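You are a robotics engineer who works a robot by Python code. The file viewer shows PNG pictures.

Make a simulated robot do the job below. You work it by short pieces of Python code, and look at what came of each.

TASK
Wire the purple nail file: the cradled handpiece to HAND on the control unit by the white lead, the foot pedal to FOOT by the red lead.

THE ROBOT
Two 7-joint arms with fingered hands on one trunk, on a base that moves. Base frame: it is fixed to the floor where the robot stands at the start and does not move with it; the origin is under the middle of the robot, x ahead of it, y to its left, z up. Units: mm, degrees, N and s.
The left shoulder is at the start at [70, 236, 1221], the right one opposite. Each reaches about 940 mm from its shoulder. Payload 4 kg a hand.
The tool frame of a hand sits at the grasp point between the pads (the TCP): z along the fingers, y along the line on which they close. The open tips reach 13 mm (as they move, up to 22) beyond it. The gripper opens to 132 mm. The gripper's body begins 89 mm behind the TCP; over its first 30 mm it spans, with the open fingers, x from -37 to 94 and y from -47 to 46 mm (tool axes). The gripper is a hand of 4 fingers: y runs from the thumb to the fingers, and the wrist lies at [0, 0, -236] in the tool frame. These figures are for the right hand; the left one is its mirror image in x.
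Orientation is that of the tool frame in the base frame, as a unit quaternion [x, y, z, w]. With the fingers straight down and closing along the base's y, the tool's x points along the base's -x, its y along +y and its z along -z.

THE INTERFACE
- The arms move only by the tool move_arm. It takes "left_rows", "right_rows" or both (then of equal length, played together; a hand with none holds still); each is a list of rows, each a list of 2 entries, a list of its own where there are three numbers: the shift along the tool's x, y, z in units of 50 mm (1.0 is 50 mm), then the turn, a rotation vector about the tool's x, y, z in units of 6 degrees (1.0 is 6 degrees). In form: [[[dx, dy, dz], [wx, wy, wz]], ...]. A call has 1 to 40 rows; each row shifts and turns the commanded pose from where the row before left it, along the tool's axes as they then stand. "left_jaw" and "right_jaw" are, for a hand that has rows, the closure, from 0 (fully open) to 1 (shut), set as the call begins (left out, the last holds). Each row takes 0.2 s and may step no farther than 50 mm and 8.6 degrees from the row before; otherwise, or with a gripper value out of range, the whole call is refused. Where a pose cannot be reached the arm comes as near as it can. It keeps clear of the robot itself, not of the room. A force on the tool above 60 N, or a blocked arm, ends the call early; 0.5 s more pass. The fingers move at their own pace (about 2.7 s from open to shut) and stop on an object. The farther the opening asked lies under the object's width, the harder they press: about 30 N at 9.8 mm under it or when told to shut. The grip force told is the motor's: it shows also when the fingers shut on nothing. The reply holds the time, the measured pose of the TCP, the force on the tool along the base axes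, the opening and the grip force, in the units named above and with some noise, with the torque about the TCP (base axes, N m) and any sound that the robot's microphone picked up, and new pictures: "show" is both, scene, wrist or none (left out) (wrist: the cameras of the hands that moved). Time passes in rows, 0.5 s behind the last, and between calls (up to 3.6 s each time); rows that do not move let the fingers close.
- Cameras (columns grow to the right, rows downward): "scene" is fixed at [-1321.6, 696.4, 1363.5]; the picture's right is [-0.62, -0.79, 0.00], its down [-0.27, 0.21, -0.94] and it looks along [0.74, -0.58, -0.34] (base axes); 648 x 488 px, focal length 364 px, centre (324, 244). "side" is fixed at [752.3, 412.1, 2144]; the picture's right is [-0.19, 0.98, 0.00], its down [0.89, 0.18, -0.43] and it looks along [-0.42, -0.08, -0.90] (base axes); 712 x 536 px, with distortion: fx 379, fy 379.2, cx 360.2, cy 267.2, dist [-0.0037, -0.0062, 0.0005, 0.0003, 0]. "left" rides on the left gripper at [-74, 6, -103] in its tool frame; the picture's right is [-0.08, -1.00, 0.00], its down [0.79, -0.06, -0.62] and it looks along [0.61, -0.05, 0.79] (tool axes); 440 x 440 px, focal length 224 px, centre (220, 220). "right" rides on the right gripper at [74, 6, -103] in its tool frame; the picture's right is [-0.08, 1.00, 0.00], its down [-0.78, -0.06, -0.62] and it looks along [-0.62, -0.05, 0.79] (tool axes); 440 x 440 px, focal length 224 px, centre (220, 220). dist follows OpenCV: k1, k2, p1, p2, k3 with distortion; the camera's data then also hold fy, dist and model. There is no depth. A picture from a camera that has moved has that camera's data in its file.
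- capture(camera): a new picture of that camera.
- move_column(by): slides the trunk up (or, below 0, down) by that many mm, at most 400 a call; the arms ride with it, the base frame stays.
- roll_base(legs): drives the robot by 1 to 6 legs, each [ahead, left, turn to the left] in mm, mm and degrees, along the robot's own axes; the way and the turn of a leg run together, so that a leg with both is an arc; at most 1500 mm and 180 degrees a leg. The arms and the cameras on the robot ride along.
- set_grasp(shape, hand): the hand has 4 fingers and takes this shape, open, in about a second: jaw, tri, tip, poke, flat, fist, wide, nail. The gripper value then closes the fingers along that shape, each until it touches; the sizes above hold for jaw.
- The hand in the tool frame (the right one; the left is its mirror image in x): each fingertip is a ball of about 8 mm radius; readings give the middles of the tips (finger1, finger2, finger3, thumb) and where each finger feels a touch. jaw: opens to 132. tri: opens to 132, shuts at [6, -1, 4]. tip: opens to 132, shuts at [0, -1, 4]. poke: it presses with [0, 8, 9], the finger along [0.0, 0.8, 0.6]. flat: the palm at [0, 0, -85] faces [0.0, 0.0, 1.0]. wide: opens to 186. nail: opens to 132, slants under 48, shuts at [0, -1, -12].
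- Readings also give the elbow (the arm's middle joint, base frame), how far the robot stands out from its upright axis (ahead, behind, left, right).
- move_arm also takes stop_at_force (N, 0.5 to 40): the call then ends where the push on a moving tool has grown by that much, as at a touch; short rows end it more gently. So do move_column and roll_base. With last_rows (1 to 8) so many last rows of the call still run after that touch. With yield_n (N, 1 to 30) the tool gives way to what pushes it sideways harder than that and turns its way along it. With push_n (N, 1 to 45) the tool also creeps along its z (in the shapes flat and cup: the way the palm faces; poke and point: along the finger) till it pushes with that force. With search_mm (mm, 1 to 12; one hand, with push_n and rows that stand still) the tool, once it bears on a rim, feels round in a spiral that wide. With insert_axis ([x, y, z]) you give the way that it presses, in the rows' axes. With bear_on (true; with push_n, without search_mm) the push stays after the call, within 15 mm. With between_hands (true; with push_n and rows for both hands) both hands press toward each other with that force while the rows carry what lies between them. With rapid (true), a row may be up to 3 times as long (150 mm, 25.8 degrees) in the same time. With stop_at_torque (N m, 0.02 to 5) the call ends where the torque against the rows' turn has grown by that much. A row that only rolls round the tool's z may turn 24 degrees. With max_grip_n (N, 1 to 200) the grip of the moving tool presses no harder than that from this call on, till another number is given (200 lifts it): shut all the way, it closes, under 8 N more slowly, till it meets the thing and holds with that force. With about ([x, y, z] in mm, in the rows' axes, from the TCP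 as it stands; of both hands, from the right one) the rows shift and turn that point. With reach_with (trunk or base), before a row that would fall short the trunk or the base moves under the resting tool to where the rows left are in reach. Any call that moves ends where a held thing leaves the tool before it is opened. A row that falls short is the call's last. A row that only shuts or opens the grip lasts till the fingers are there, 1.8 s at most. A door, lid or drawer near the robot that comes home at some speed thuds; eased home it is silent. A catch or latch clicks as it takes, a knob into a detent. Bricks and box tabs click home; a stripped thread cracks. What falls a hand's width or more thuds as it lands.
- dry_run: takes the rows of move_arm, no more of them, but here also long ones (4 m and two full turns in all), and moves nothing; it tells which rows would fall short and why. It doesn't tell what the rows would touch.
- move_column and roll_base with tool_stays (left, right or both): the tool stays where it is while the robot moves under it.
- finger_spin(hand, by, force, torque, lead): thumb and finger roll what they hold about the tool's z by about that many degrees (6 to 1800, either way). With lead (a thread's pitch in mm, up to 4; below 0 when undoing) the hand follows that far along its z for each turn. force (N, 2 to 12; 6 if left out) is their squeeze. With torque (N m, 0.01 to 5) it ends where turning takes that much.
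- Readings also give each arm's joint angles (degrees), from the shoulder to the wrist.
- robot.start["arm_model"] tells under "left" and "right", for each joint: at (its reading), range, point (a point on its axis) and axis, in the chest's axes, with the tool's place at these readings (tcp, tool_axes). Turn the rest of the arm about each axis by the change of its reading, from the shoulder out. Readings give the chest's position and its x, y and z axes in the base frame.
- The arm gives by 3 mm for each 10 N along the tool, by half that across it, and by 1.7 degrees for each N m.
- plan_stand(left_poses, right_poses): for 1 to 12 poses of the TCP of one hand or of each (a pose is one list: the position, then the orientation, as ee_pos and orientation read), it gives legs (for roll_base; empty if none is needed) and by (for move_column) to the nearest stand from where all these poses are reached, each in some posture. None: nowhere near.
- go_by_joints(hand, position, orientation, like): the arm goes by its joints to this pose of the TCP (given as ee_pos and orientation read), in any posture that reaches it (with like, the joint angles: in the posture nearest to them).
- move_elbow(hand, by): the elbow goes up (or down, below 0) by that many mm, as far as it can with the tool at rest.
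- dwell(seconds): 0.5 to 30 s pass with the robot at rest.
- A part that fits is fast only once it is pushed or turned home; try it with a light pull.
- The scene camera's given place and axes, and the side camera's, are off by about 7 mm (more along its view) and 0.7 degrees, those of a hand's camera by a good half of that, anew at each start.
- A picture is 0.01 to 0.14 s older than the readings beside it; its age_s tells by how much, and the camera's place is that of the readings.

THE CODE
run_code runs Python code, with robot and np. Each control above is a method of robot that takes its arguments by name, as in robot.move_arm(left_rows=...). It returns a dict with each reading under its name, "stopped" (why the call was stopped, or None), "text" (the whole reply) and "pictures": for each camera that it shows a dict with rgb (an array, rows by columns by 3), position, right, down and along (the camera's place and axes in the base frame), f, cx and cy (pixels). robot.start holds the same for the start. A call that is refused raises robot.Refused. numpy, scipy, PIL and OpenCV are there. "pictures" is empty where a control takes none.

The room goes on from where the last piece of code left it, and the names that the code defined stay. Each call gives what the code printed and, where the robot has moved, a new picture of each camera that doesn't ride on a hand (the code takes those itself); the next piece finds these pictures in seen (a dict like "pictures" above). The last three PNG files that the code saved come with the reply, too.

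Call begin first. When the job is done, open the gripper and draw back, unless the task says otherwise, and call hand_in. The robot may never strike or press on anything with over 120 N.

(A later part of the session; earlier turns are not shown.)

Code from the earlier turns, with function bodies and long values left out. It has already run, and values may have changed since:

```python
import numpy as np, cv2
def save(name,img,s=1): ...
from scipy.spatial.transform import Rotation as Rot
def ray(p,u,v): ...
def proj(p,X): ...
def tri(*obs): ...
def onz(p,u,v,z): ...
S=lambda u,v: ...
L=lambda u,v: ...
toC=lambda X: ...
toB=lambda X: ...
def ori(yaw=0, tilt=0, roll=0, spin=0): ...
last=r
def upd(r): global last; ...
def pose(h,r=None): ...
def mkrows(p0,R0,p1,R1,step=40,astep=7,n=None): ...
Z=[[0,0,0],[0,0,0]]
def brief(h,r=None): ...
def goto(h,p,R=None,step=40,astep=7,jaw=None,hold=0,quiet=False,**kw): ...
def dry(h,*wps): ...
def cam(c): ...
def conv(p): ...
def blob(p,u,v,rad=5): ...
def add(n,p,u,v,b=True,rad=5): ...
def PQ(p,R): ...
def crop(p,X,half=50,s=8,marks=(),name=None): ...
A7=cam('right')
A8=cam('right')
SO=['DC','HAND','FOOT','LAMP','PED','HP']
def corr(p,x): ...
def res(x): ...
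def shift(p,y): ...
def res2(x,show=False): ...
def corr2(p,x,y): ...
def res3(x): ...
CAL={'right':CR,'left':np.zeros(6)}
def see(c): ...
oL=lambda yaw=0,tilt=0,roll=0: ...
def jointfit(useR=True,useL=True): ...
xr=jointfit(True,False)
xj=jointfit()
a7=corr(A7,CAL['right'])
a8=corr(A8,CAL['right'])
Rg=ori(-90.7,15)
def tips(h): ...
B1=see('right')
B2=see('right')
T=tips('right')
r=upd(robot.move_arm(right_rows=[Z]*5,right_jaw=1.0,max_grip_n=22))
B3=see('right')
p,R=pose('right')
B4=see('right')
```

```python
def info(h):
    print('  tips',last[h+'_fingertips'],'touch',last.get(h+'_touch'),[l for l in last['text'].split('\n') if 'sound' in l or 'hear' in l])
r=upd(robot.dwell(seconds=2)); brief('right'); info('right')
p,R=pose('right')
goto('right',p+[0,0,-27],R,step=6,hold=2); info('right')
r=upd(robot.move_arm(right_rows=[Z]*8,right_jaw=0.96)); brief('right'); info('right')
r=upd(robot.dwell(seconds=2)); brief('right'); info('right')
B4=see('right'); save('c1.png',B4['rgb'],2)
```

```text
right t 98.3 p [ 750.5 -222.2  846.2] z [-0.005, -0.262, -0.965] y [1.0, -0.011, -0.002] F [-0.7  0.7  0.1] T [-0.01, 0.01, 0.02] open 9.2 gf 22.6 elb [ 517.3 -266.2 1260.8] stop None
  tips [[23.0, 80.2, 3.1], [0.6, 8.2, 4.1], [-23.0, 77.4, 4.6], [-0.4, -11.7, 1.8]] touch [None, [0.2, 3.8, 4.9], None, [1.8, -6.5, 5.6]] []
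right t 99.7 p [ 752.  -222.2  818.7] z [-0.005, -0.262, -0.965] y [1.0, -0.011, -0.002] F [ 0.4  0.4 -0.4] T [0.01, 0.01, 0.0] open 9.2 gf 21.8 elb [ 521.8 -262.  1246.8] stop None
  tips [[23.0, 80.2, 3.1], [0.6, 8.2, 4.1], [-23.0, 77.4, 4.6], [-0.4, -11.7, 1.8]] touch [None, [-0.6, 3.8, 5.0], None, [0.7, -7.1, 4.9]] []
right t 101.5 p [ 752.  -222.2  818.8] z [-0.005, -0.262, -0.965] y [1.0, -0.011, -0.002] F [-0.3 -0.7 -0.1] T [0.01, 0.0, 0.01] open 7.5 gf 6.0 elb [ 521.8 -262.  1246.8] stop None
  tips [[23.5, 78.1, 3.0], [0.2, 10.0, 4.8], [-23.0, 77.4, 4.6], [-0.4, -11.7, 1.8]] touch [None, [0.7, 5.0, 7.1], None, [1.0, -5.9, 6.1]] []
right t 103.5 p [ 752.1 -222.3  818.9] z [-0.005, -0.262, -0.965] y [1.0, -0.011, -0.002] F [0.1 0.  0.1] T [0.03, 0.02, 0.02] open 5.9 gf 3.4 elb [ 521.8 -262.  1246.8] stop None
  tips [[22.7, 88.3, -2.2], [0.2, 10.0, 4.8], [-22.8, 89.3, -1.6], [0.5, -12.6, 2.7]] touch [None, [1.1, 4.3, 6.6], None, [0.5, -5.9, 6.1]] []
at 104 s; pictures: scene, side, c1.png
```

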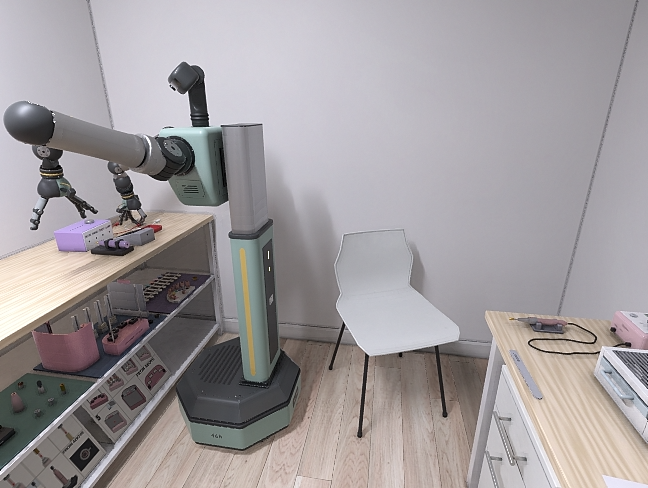

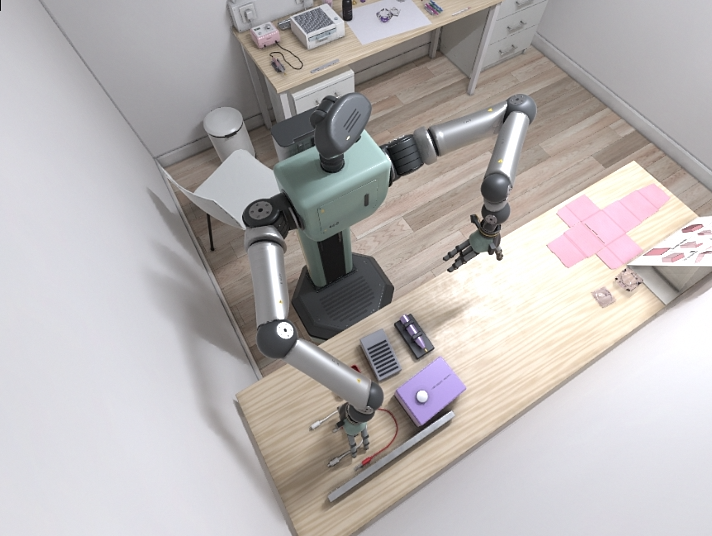

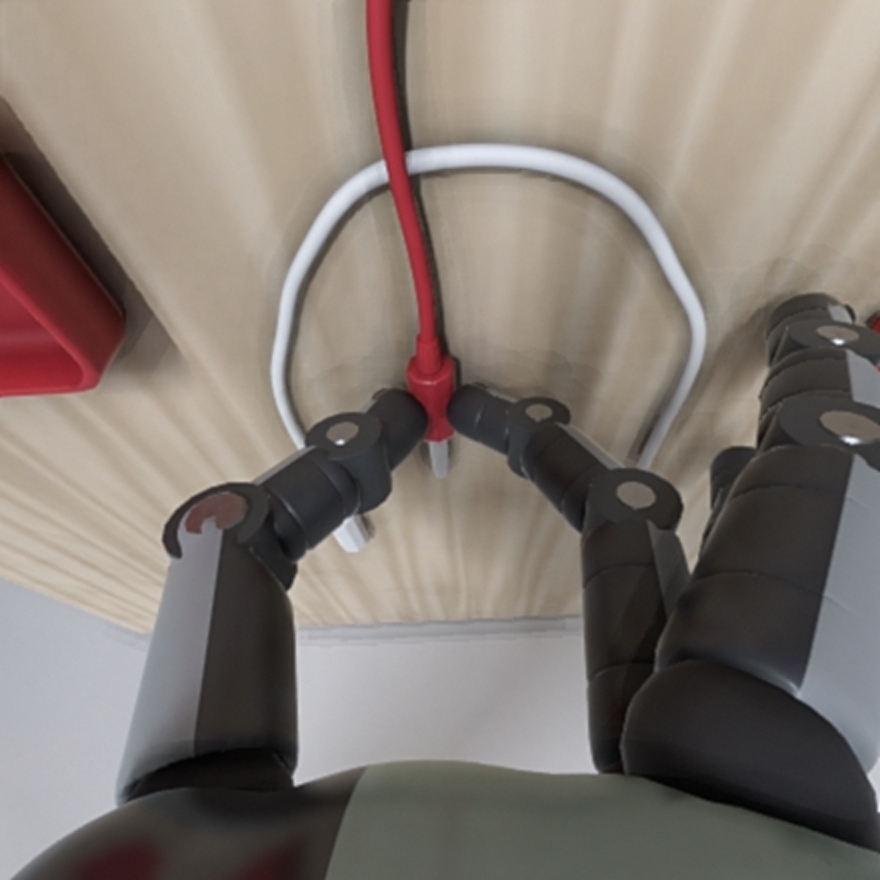

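```python
p,R=pose('right')
goto('right',p+[0,0,-3],R,step=2,hold=1)
r=upd(robot.move_arm(right_rows=[Z]*4,right_jaw=0.8)); brief('right')
p,R=pose('right')
goto('right',p+[0,0,50],R,step=12,hold=1)
r=upd(robot.set_grasp(shape='nail',hand='right')); info('right')
for j in [0.8,0.95,1.0]:
    r=upd(robot.move_arm(right_rows=[Z]*10,right_jaw=j)); r=upd(robot.dwell(seconds=1)); print(j,r['right_opening'],r['right_gripper_force']); info('right')
B4=see('right'); save('c1.png',B4['rgb'],2)
r=upd(robot.move_arm(right_rows=[Z]*6,right_jaw=0.82)); info('right')
B5=see('right'); crop(B5,(220,190),70,6,name='c2.png');
```

```text
right t 104.6 p [ 751.8 -223.7  817.4] z [-0.005, -0.263, -0.965] y [1.0, -0.014, -0.001] F [-0.5 -0.5  5.2] T [-0.02, 0.03, 0.0] open 6.7 gf 5.1 elb [ 519.9 -261.2 1242.7] stop None
right t 108.1 p [ 751.6 -221.5  819.1] z [-0.005, -0.262, -0.965] y [1.0, -0.011, -0.002] F [-0.7 -0.3 -0.2] T [-0.03, -0.03, -0.02] open 26.2 gf 0.2 elb [ 521.3 -258.9 1247.5] stop None
right t 109.5 p [ 749.2 -221.   864.6] z [-0.005, -0.262, -0.965] y [1.0, -0.011, -0.002] F [-1.1 -0.2  0.1] T [-0.01, -0.02, -0.02] open 26.2 gf 0.1 elb [ 518.1 -269.4 1271.8] stop None
  tips [[23.8, 103.2, -11.6], [-0.1, 72.6, 4.7], [-22.9, 101.6, -12.2], [0.6, -72.4, 5.4]] touch None []
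0.8 26.7 0.1
  tips [[22.5, 102.1, -12.3], [0.9, 21.1, -10.4], [-22.9, 101.6, -12.2], [-0.7, -23.3, -12.1]] touch None []
0.95 7.6 0.1
  tips [[22.5, 102.1, -12.3], [0.4, 10.6, -10.6], [-22.9, 101.6, -12.2], [0.2, -12.8, -12.7]] touch None []
1.0 0.0 22.2
  tips [[22.9, 77.7, 3.9], [0.1, 3.6, -12.2], [-22.5, 77.3, 4.3], [0.1, -7.0, -12.8]] touch None []
  tips [[23.3, 101.4, -12.1], [0.4, 19.9, -11.2], [-23.0, 102.1, -12.4], [-0.3, -21.3, -11.9]] touch None []
crop origin 150 120 scale 6
at 126 s; pictures: scene, side, c1.png, c2.png
```

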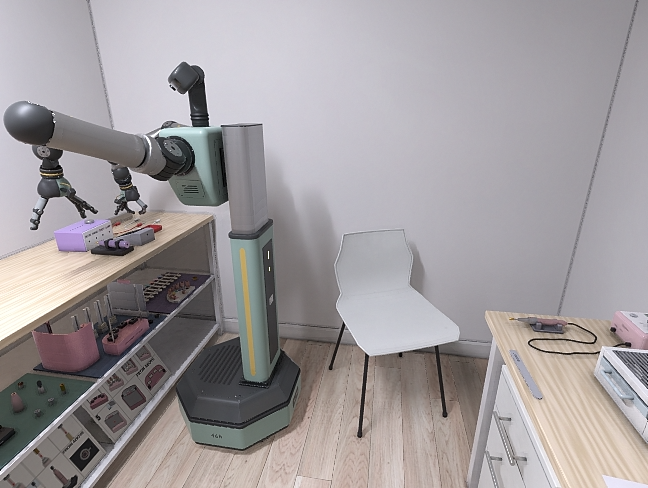

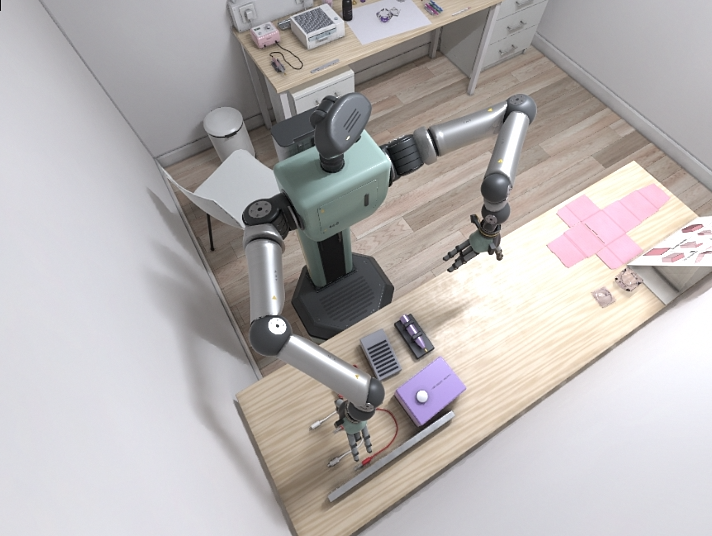

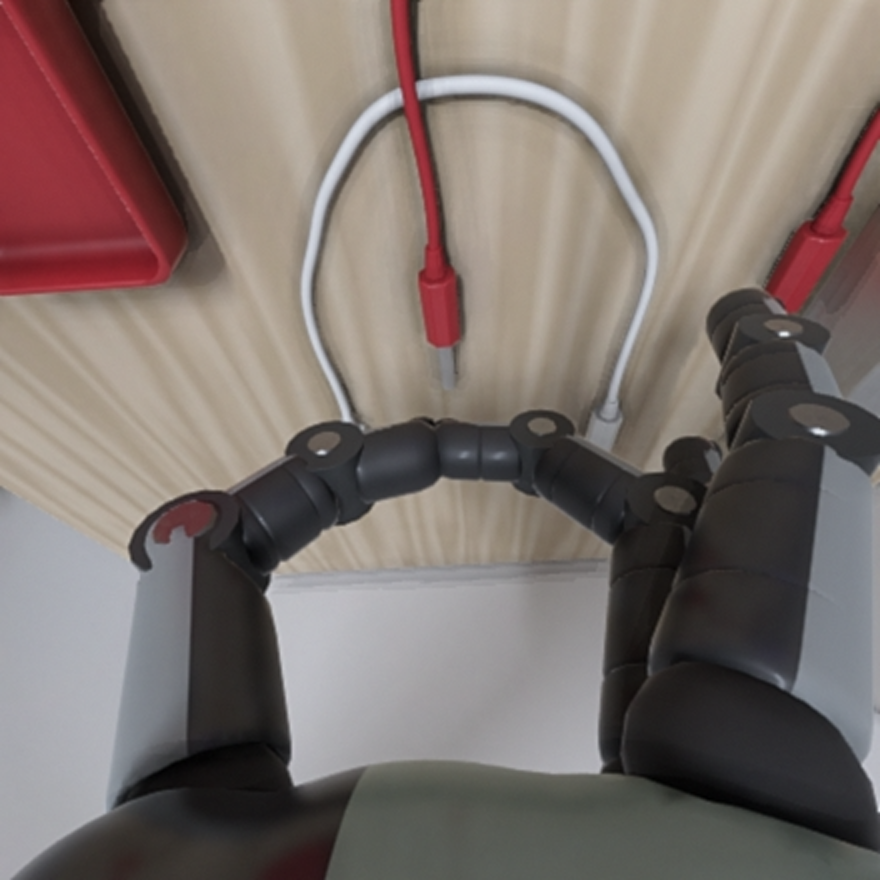

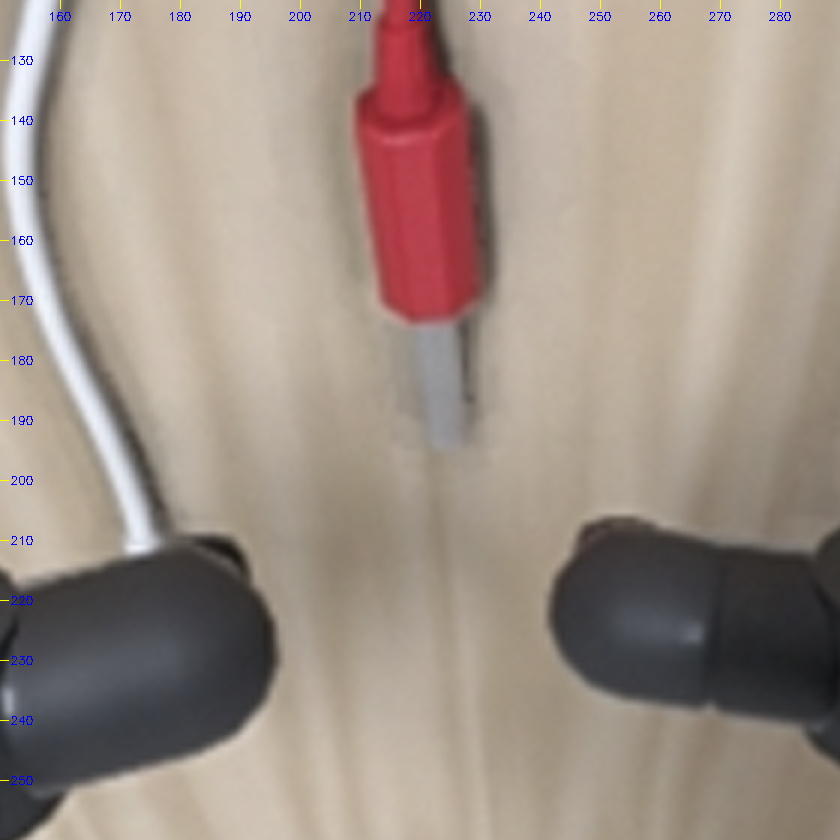

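```python
goto('left',[560,640,1050],oL(-20,10))
r=upd(robot.set_grasp(shape='tip',hand='right'))
r=upd(robot.move_arm(right_rows=[Z]*8,right_jaw=0.8))
Rg=ori(-90.7,15)
goto('right',[751.3,-223,828],Rg,step=10,hold=3); info('right')
B1=see('right'); T=tips('right')
crop(B1,(220,190),70,6,marks=[T[1],T[3],[751,-224,808]],name='c1.png');
dry('right',([820,-140,1180],ori(-90,15)),([580,330,1200],ori(-90,15)),([540,150,900],ori(-80,15)),([500,0,842],ori(-5.5,15)))
```

```text
left t 126.9 p [ 562.   505.7 1035. ] z [0.161, -0.061, -0.985] y [-0.345, -0.939, 0.001] F [ 0.9  0.4 -0.1] T [0.0, -0.01, 0.0] open 131.8 gf 0.0 elb [ 258.6  654.4 1309.3] stop None
right t 133.3 p [ 751.2 -223.   828.5] z [-0.005, -0.262, -0.965] y [1.0, -0.011, -0.002] F [ 0.1 -1.1 -0.4] T [-0.0, 0.04, 0.02] open 27.4 gf 0.0 elb [ 518.8 -264.9 1245.9] stop None
  tips [[23.3, 101.4, -12.1], [0.8, 21.1, 4.8], [-23.2, 101.1, -10.6], [-0.1, -22.4, 2.9]] touch None []
crop origin 150 120 scale 6
right hand would fall short: row 4, 5, 6, 7, 8, 9, 10, 11, 12, 13, 14, 15 (row 4: joint 3, 5 at its end (1 is at the shoulder); short by 93.0 mm and 0.0 degrees; another posture of the arm reaches the last pose; with reach_with the robot looks for a place from which the rows are in reach)
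right fingertips at the last pose, as now bent (base frame): [[290.0, 405.0, 849.0], [359.0, 356.0, 838.0], [326.0, 431.0, 860.0], [385.0, 320.0, 840.0]]
at 133 s; pictures: scene, side, c1.png
```

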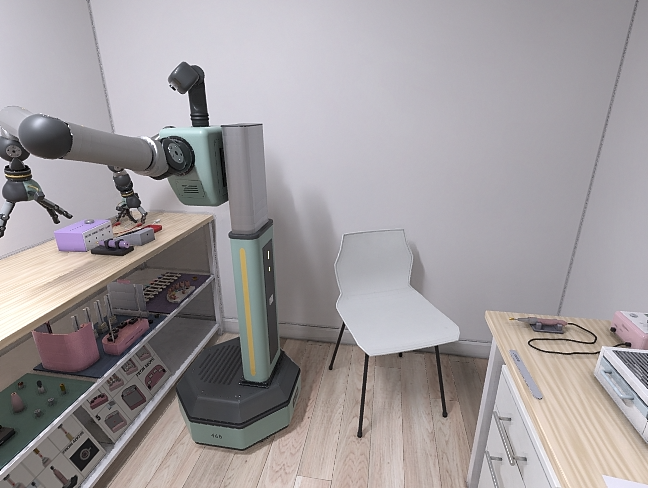

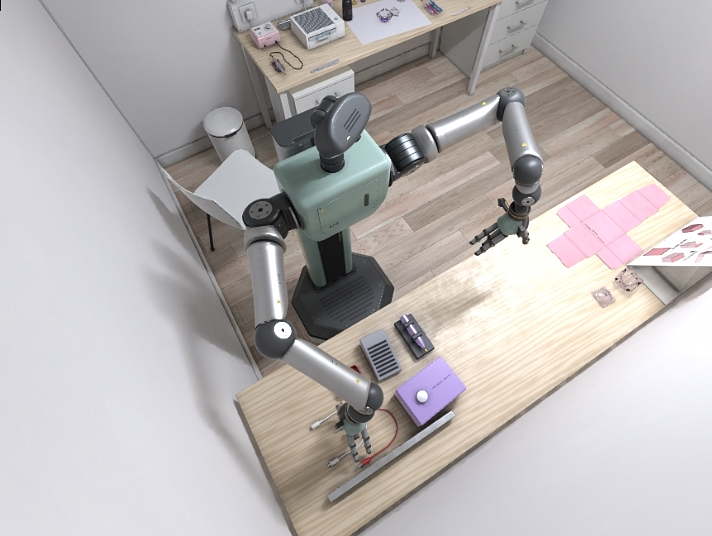

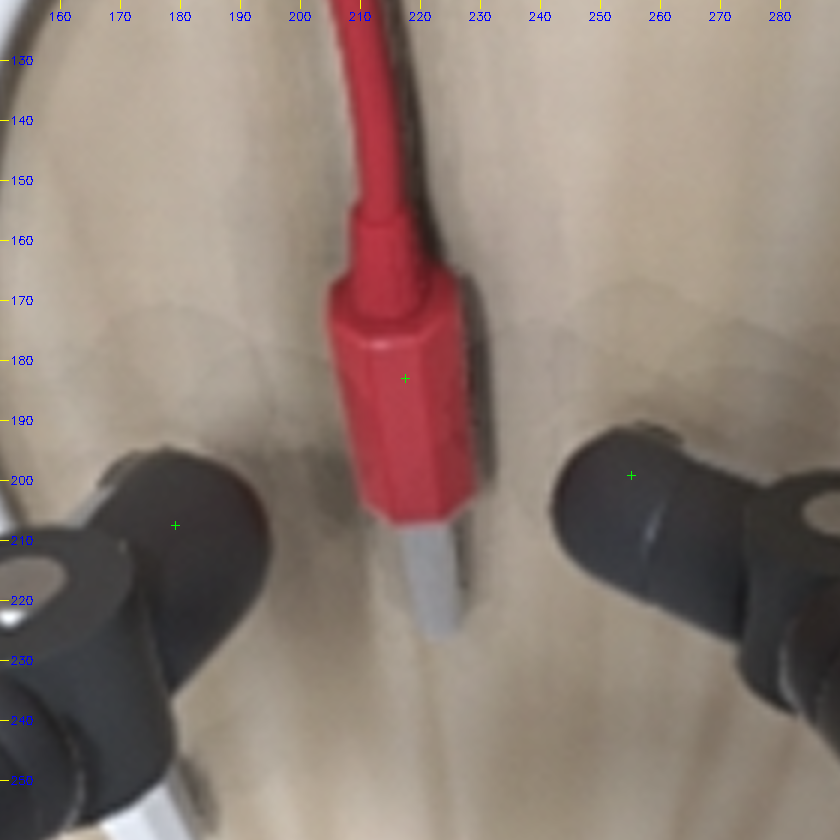

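```python
def goto(h,p,R=None,step=40,astep=7,jaw=None,hold=0,quiet=False,**kw):
    p0,R0=pose(h)
    if R is None:R=R0
    rows=mkrows(p0,R0,p,R,step,astep)+[Z]*hold
    while rows:
        a={h+'_rows':rows[:40]}; rows=rows[40:]
        if jaw is not None:a[h+'_jaw']=jaw
        r=upd(robot.move_arm(**a,**kw))
        notes(r)
        if r['stopped'] or 'out of reach' in r['text']:break
    if not quiet: brief(h)
    return r
KNOWN=('t:','left_','right_','trunk travel','robot x','stands out','chest ','right joints allow','left joints allow','stopped')
def notes(r):
    for l in r['text'].split('\n'):
        if not l.startswith(KNOWN): print('   !!',l)
def rel(h,d,**kw):
    p,R=pose(h); return goto(h,p+np.array(d,float),R,**kw)
goto('right',[751.5,-223,819],Rg,step=5,hold=1)
rel('right',[0,0,-8],step=1.0,stop_at_force=2.5)
r=upd(robot.move_arm(right_rows=[Z]*4,push_n=4)); brief('right'); notes(r)
r=upd(robot.move_arm(right_rows=[Z]*6,right_jaw=1.0,max_grip_n=22,push_n=4)); brief('right'); notes(r); info('right')
rel('right',[0,0,30],step=6,hold=2); info('right')
B4=see('right'); crop(B4,(220,205),50,8,name='c1.png');
```

```text
right t 134.1 p [ 753.2 -222.7  820. ] z [-0.0, -0.253, -0.967] y [1.0, -0.01, 0.002] F [-0.1 -0.1  0.6] T [-0.01, 0.01, -0.02] open 27.4 gf 0.1 elb [ 521.6 -267.1 1243.6] stop None
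right t 135.7 p [ 753.9 -224.3  815. ] z [-0.0, -0.253, -0.967] y [1.0, -0.01, 0.002] F [ 0.3  0.2 -0.6] T [-0.0, 0.01, -0.02] open 27.4 gf 0.0 elb [ 522.1 -264.8 1244.6] stop stopped in row 5 (right hand): the force on the tool changed by as much as was asked; the commanded pose now lies on the row's line, as far along as the tool got
right t 136.8 p [ 753.8 -224.3  814.7] z [-0.002, -0.254, -0.967] y [1.0, -0.011, 0.001] F [-0.5  1.4  4.8] T [0.02, 0.14, 0.0] open 27.4 gf 0.0 elb [ 521.4 -261.4 1243.5] stop None
right t 139.7 p [ 754.  -224.   814.9] z [0.003, -0.252, -0.968] y [1.0, -0.01, 0.006] F [ 0.4 -0.5  3.8] T [-0.02, 0.04, 0.03] open 10.0 gf 5.4 elb [ 522.5 -264.8 1241.3] stop None
  tips [[22.9, 84.2, 1.1], [0.0, 9.9, 5.5], [-23.1, 85.6, 0.0], [-1.2, -14.4, 2.9]] touch [None, [1.3, 5.1, 7.2], None, [0.9, -6.9, 3.8]] []
right t 141.3 p [ 752.9 -223.2  841.8] z [0.002, -0.252, -0.968] y [1.0, -0.01, 0.004] F [ 0.9 -1.  -0.7] T [-0.02, -0.01, 0.04] open 7.3 gf 8.8 elb [ 520.1 -270.8 1261.6] stop None
  tips [[22.9, 80.7, 2.2], [-0.1, 9.2, 4.0], [-22.3, 81.0, 1.3], [-0.6, -12.6, 3.4]] touch [None, [0.5, 3.6, 6.5], None, [1.5, -5.9, 6.3]] []
crop origin 170 155 scale 8
at 141 s; pictures: scene, side, c1.png
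```

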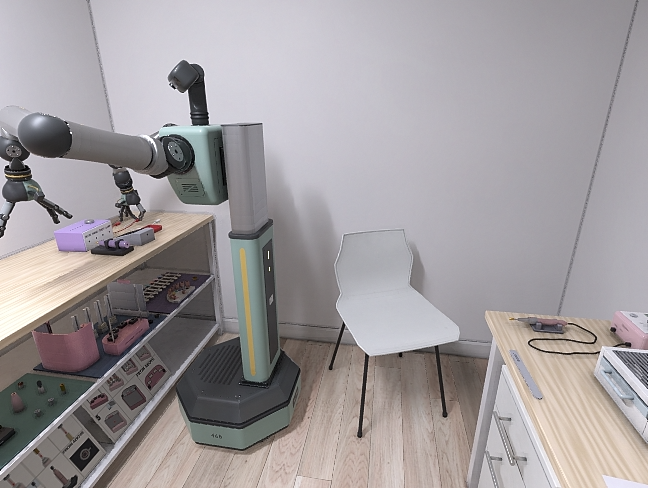

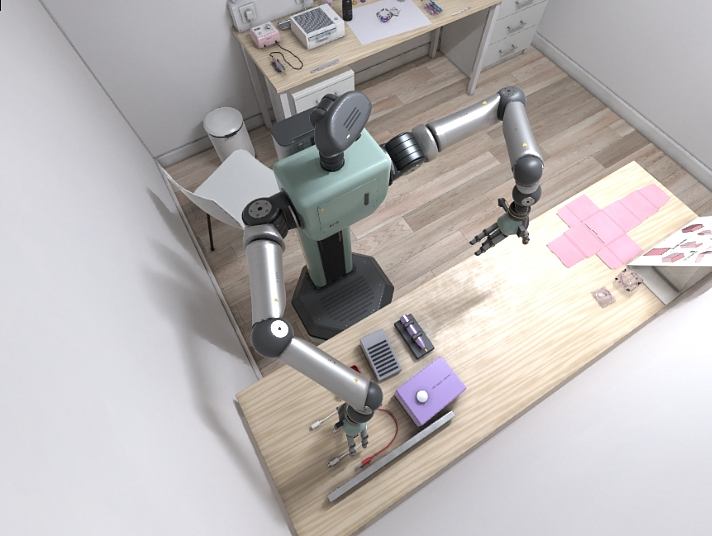

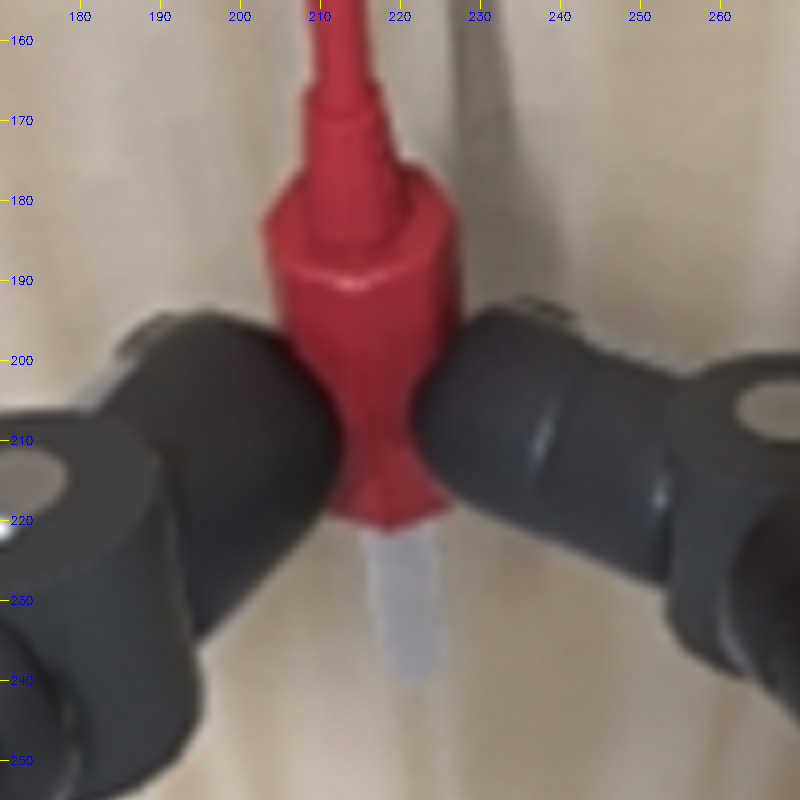

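```python
r=upd(robot.move_arm(right_rows=[Z]*6,right_jaw=1.0,max_grip_n=22)); brief('right'); notes(r); info('right')
r=upd(robot.dwell(seconds=2)); brief('right'); info('right')
B5=see('right'); crop(B5,(220,205),50,8,name='c1.png');
```

```text
right t 142.6 p [ 752.8 -223.2  841.6] z [0.002, -0.252, -0.968] y [1.0, -0.01, 0.004] F [ 0.1  0.2 -1.1] T [0.0, -0.01, -0.01] open 7.3 gf 9.2 elb [ 518.3 -267.5 1260.5] stop None
  tips [[22.9, 80.7, 2.2], [-0.1, 9.2, 4.0], [-22.3, 81.0, 1.3], [-0.6, -12.6, 3.4]] touch [None, [1.2, 4.0, 6.8], None, [0.7, -5.2, 7.0]] []
right t 144.6 p [ 752.7 -223.3  841.6] z [0.002, -0.252, -0.968] y [1.0, -0.01, 0.004] F [ 0.1  0.1 -0.1] T [-0.0, 0.01, 0.03] open 7.3 gf 9.2 elb [ 517.9 -272.1 1262.4] stop None
  tips [[22.9, 80.7, 2.2], [-0.1, 9.2, 4.0], [-22.3, 81.0, 1.3], [-0.6, -12.6, 3.4]] touch [None, [1.4, 4.2, 6.8], None, [1.1, -6.3, 6.0]] []
crop origin 170 155 scale 8
at 145 s; pictures: scene, side, c1.png
```

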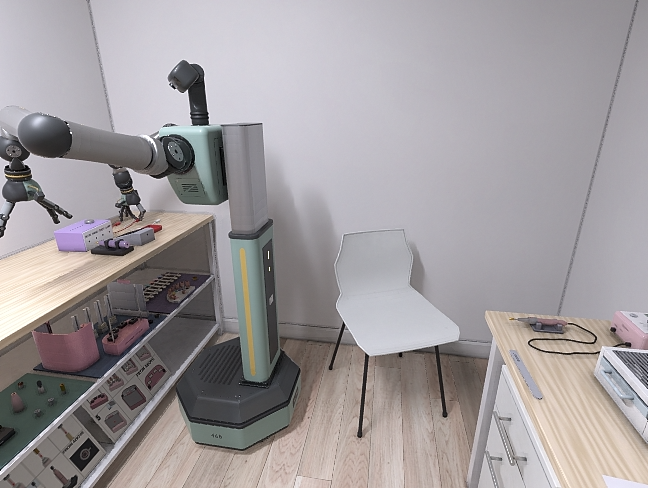

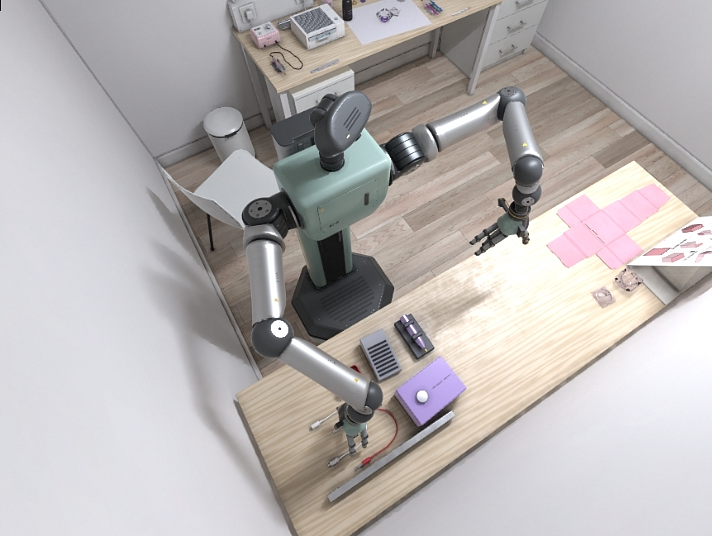

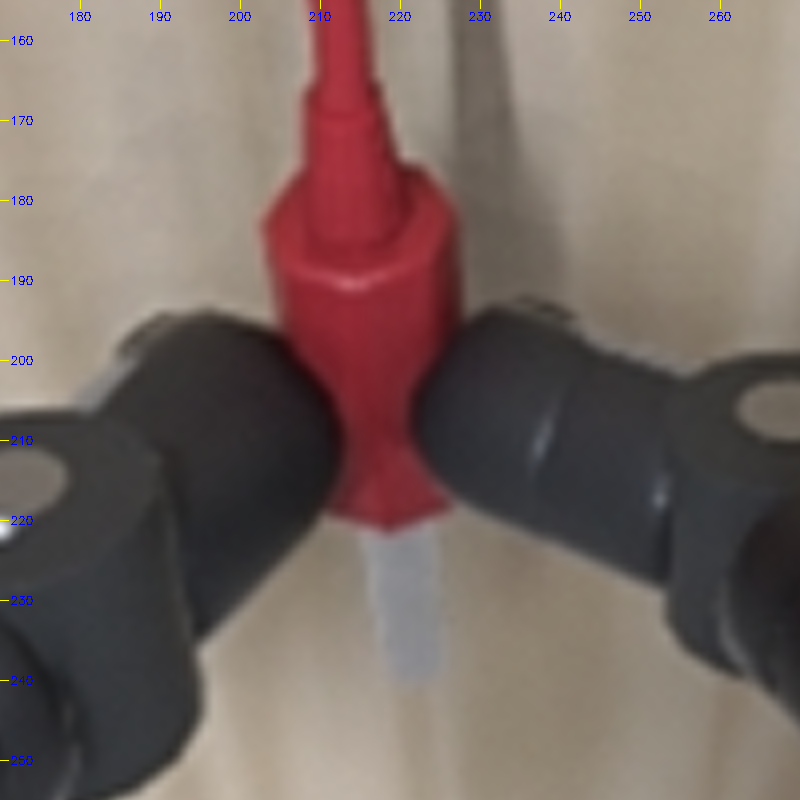

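```python
def fine(h,p,R,tol=0.6,n=4,**kw):
    for i in range(n):
        goto(h,p,R,hold=2,quiet=True,**kw)
        q,Q=pose(h); e=np.linalg.norm(q-np.array(p)); a=np.degrees(Rot.from_matrix(Q.T@R).magnitude())
        if (e<tol and a<0.4) or last['stopped']: break
    print('  fine: err',round(e,2),round(a,2),'tries',i+1); brief(h)
fine('right',[751.5,-223.5,817],Rg,step=6)
r=upd(robot.move_arm(right_rows=[Z]*4,right_jaw=0.8)); brief('right')
fine('right',[751.5,-221.5,819],Rg,step=6)
rel('right',[0,0,-8],step=1.0,stop_at_force=2.5)
B1=see('right'); T=tips('right'); print(T)
c1=crop(B1,(220,205),50,6,marks=[T[1],T[3]]); save('c1.png',c1)
```

```text
fine: err 0.43 0.35 tries 4
right t 149.0 p [ 751.5 -223.9  817.2] z [-0.002, -0.264, -0.964] y [1.0, -0.011, 0.001] F [0.6 0.7 2.3] T [0.0, 0.0, 0.0] open 7.3 gf 8.3 elb [ 521.7 -266.  1242.5] stop None
right t 150.9 p [ 751.5 -223.5  816.4] z [-0.002, -0.264, -0.964] y [1.0, -0.011, 0.001] F [-0.8 -0.5 -1.4] T [-0.01, -0.01, 0.02] open 29.5 gf 0.0 elb [ 521.7 -266.  1242.5] stop None
  fine: err 2.0 0.46 tries 4
right t 153.7 p [ 750.7 -220.4  820.5] z [-0.006, -0.266, -0.964] y [1.0, -0.012, -0.002] F [ 0.2 -0.4 -0.1] T [0.02, -0.03, 0.06] open 29.7 gf 0.1 elb [ 519.9 -260.9 1242.5] stop None
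right t 155.8 p [ 751.8 -220.9  815.7] z [-0.007, -0.267, -0.964] y [1.0, -0.012, -0.004] F [-0.1 -0.1  1.5] T [0.03, 0.02, -0.02] open 26.9 gf 0.0 elb [ 523.7 -258.  1241. ] stop stopped in row 8 (right hand): the force on the tool changed by as much as was asked; the commanded pose now lies on the row's line, as far along as the tool got
[[ 855.7 -197.7  820.5]
 [ 773.2 -223.3  811.1]
 [ 854.3 -240.8  834. ]
 [ 728.8 -221.4  811.9]]
crop origin 170 155 scale 6
at 156 s; pictures: scene, side, c1.png
```

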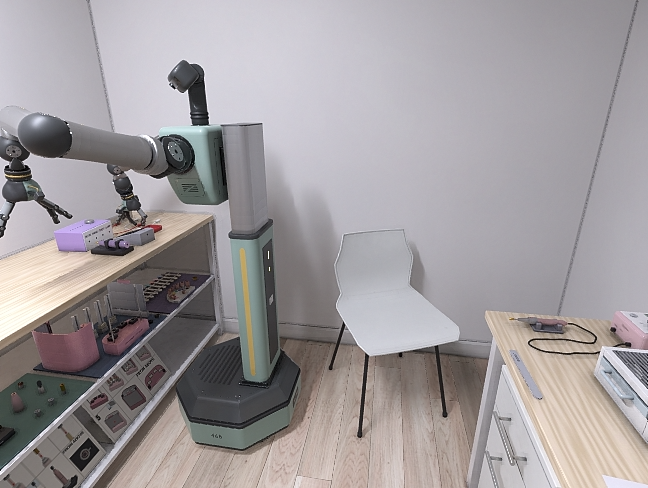

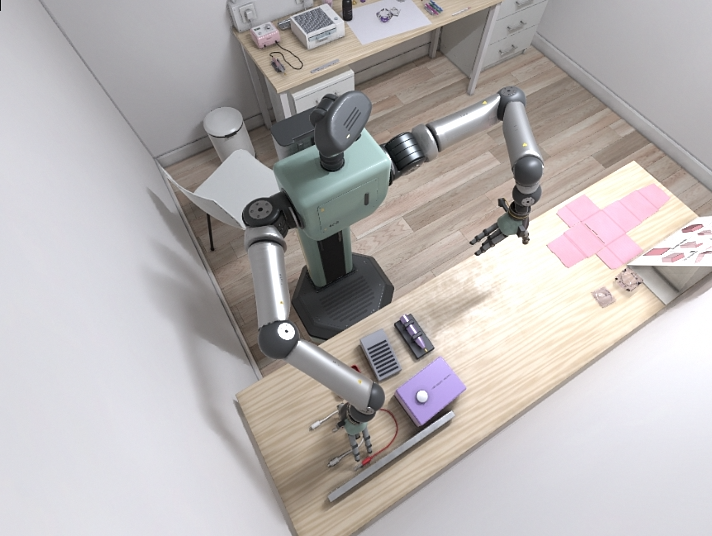

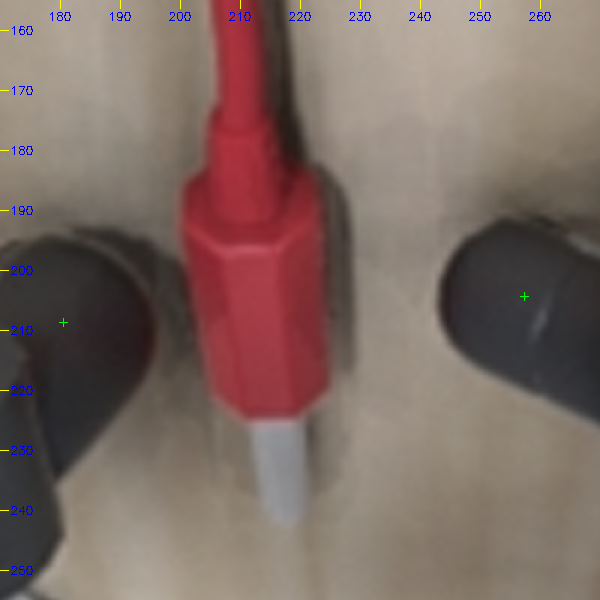

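```python
rel('right',[-2,0,0],step=1.0,hold=2)
r=upd(robot.move_arm(right_rows=[Z]*6,right_jaw=1.0,max_grip_n=22)); brief('right'); notes(r); info('right')
rel('right',[0,0,30],step=6,hold=2); info('right')
B4=see('right'); crop(B4,(220,205),50,8,name='c1.png');
```

```text
right t 157.1 p [ 750.  -221.5  816. ] z [-0.007, -0.267, -0.964] y [1.0, -0.012, -0.004] F [-0.3  0.4  1.9] T [0.02, 0.02, -0.04] open 24.3 gf 0.0 elb [ 524.5 -261.6 1239.5] stop None
right t 159.6 p [ 750.1 -221.4  816.4] z [-0.005, -0.268, -0.963] y [1.0, -0.012, -0.002] F [-0.5 -2.2  1.6] T [-0.01, -0.01, 0.02] open 7.9 gf 20.1 elb [ 524.3 -263.6 1240.3] stop None
  tips [[22.9, 85.3, 0.7], [0.1, 9.9, 5.1], [-23.5, 83.3, 1.2], [-0.4, -13.4, 2.8]] touch [None, [0.7, 5.5, 6.2], None, [0.8, -8.7, 6.4]] []
right t 161.1 p [ 748.1 -220.4  839.3] z [-0.006, -0.266, -0.964] y [1.0, -0.012, -0.002] F [ 0.3 -0.4  0.2] T [-0.03, -0.02, 0.0] open 0.0 gf 7.9 elb [ 517.  -268.6 1256.5] stop stopped in row 6 (right hand): the held thing left the tool; the commanded pose is now the measured one
  tips [[23.1, 102.2, -12.0], [0.0, 6.4, 5.2], [-22.8, 101.6, -11.4], [-0.7, -9.3, 4.4]] touch None []
crop origin 170 155 scale 8
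at 161 s; pictures: scene, side, c1.png
```

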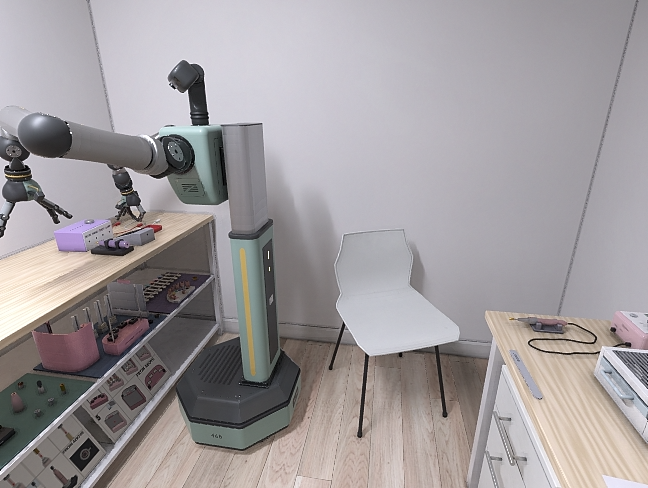

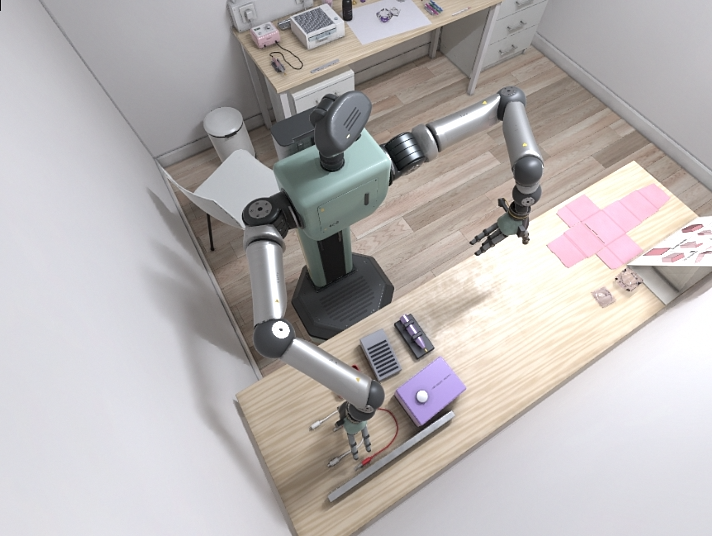

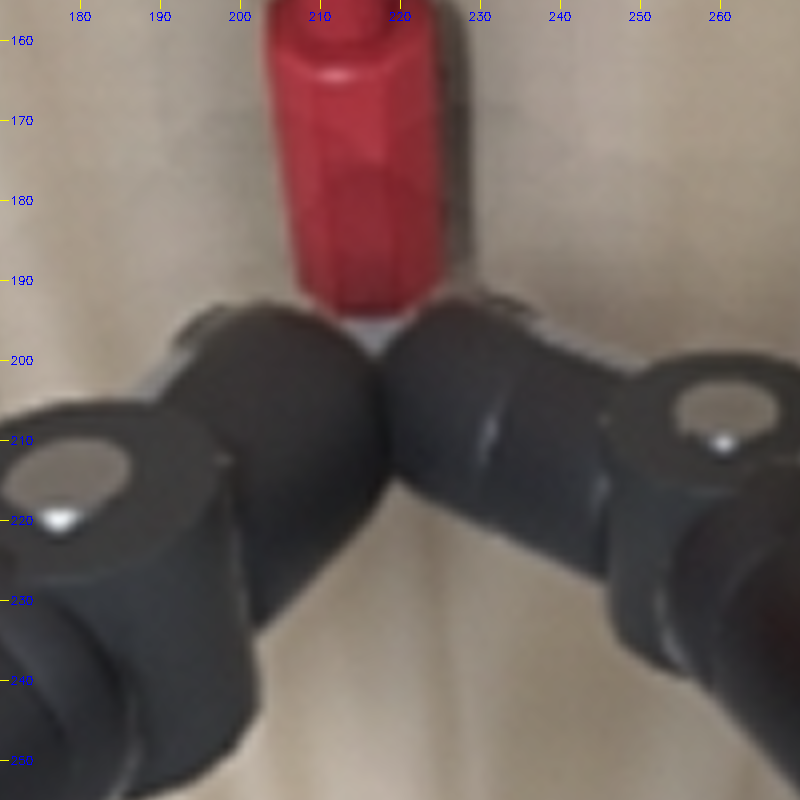

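```python
rel('right',[0,0,10],step=10)
r=upd(robot.set_grasp(shape='nail',hand='right'))
r=upd(robot.move_arm(right_rows=[Z]*8,right_jaw=0.82))
Rg0=ori(-90.7,0)
goto('right',[750,-224,825],Rg0,step=8,hold=3); info('right')
B1=see('right'); T=tips('right'); print(T)
crop(B1,(220,200),60,7,marks=[T[1],T[3],[751,-224,808]],name='c1.png');
```

```text
right t 161.9 p [ 748.7 -221.3  850.5] z [-0.006, -0.266, -0.964] y [1.0, -0.012, -0.002] F [ 0.4 -0.3  0.3] T [0.06, 0.0, 0.0] open 0.0 gf 22.0 elb [ 519.1 -268.7 1260.3] stop None
right t 168.6 p [ 750.  -225.2  825.5] z [0.002, -0.006, -1.0] y [1.0, -0.008, 0.002] F [-0.6 -0.1  0.1] T [-0.01, -0.02, -0.01] open 24.3 gf 0.0 elb [ 493.8 -319.8 1241.1] stop None
  tips [[23.9, 97.0, -7.9], [-0.4, 19.9, -10.2], [-22.8, 103.3, -13.2], [-0.2, -22.0, -12.0]] touch None []
[[ 847.2 -202.   833.5]
 [ 769.9 -225.7  835.8]
 [ 853.1 -248.8  839.1]
 [ 728.  -225.2  837.4]]
crop origin 160 140 scale 7
at 169 s; pictures: scene, side, c1.png
```

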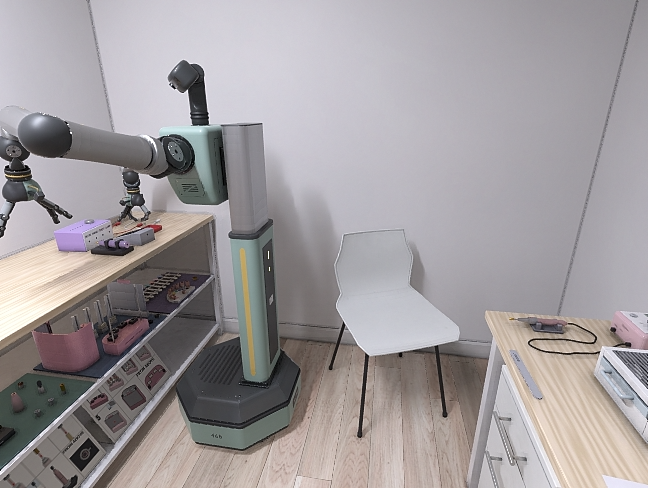

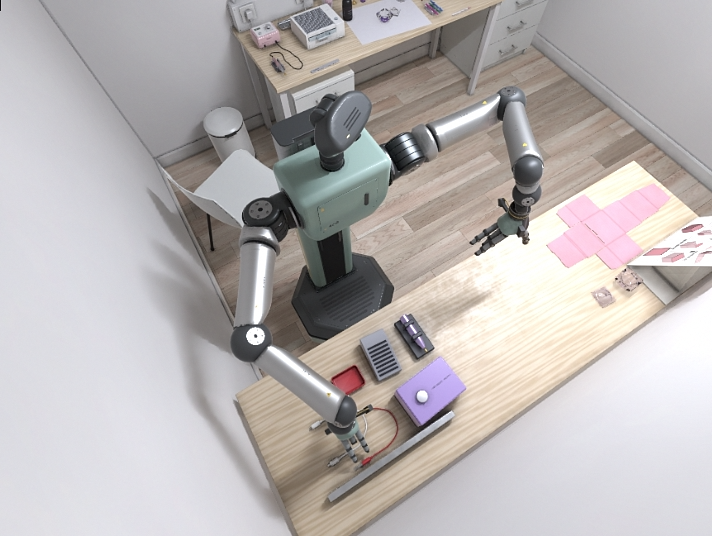

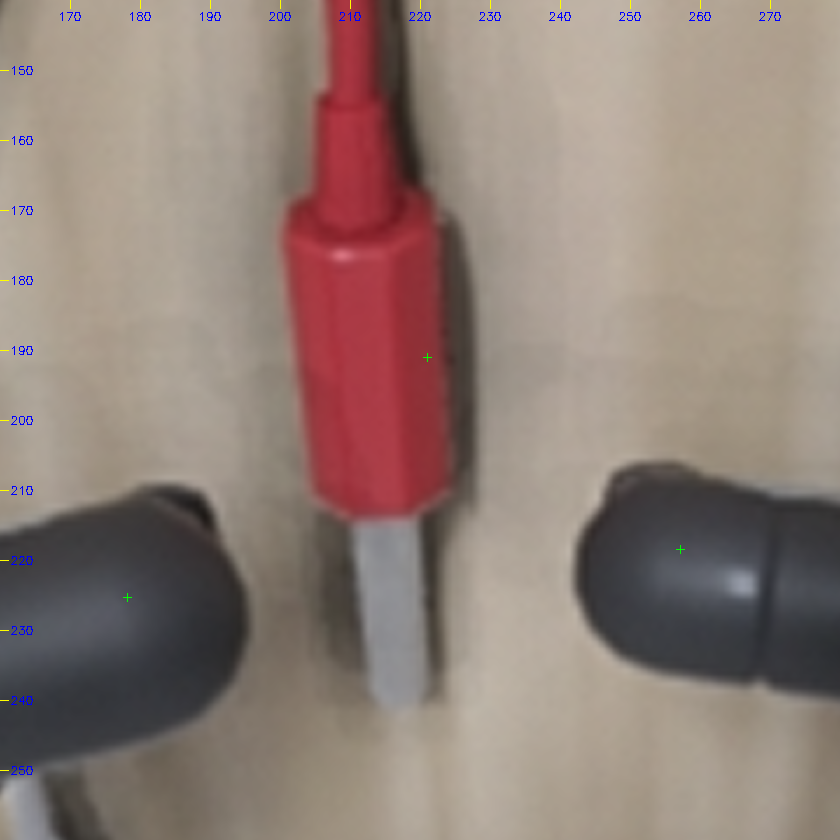

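```python
a=onz(B1,217,238.5,808.5); b=onz(B1,210,153,808.5); print(a,b,np.linalg.norm(a-b),np.degrees(np.arctan2(*(a-b)[[1,0]])))
d=(a-b)/np.linalg.norm(a-b); c=a-d*(30+15); print('pinch',c)
goto('right',[c[0]+1,c[1]+1,808],Rg0,step=5,hold=2)
rel('right',[0,0,-14],step=1.0,stop_at_force=2.5)
T=tips('right'); print(T); info('right')
B2=see('right'); crop(B2,(220,215),60,7,marks=[T[1],T[3]],name='c1.png'); save('c2.png',B2['rgb'],2)
```

```text
[ 744.5 -263.7  808.5] [ 747.1 -198.8  808.5] 64.90826059573743 -92.29199225992447
pinch [ 746.3 -218.7  808.5]
right t 170.1 p [ 747.7 -217.5  807.2] z [0.003, 0.003, -1.0] y [1.0, -0.019, 0.003] F [-0.9 -1.   0.2] T [-0.01, -0.02, -0.02] open 24.3 gf 0.0 elb [ 497.6 -317.9 1231.4] stop None
right t 173.2 p [ 748.7 -216.6  796.6] z [0.003, 0.003, -1.0] y [1.0, -0.019, 0.003] F [ 0.2 -0.5  0.9] T [0.02, -0.03, -0.02] open 24.4 gf 0.1 elb [ 497.1 -315.5 1222.6] stop stopped in row 13 (right hand): the force on the tool changed by as much as was asked; the commanded pose now lies on the row's line, as far along as the tool got
[[ 850.2 -195.1  808.4]
 [ 768.5 -217.4  806.9]
 [ 851.5 -241.3  810. ]
 [ 727.7 -215.8  809.6]]
  tips [[23.4, 101.1, -11.4], [-0.4, 19.9, -10.2], [-22.8, 103.3, -13.2], [0.4, -20.9, -13.1]] touch None []
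crop origin 160 155 scale 7
at 173 s; pictures: scene, side, c1.png, c2.png
```

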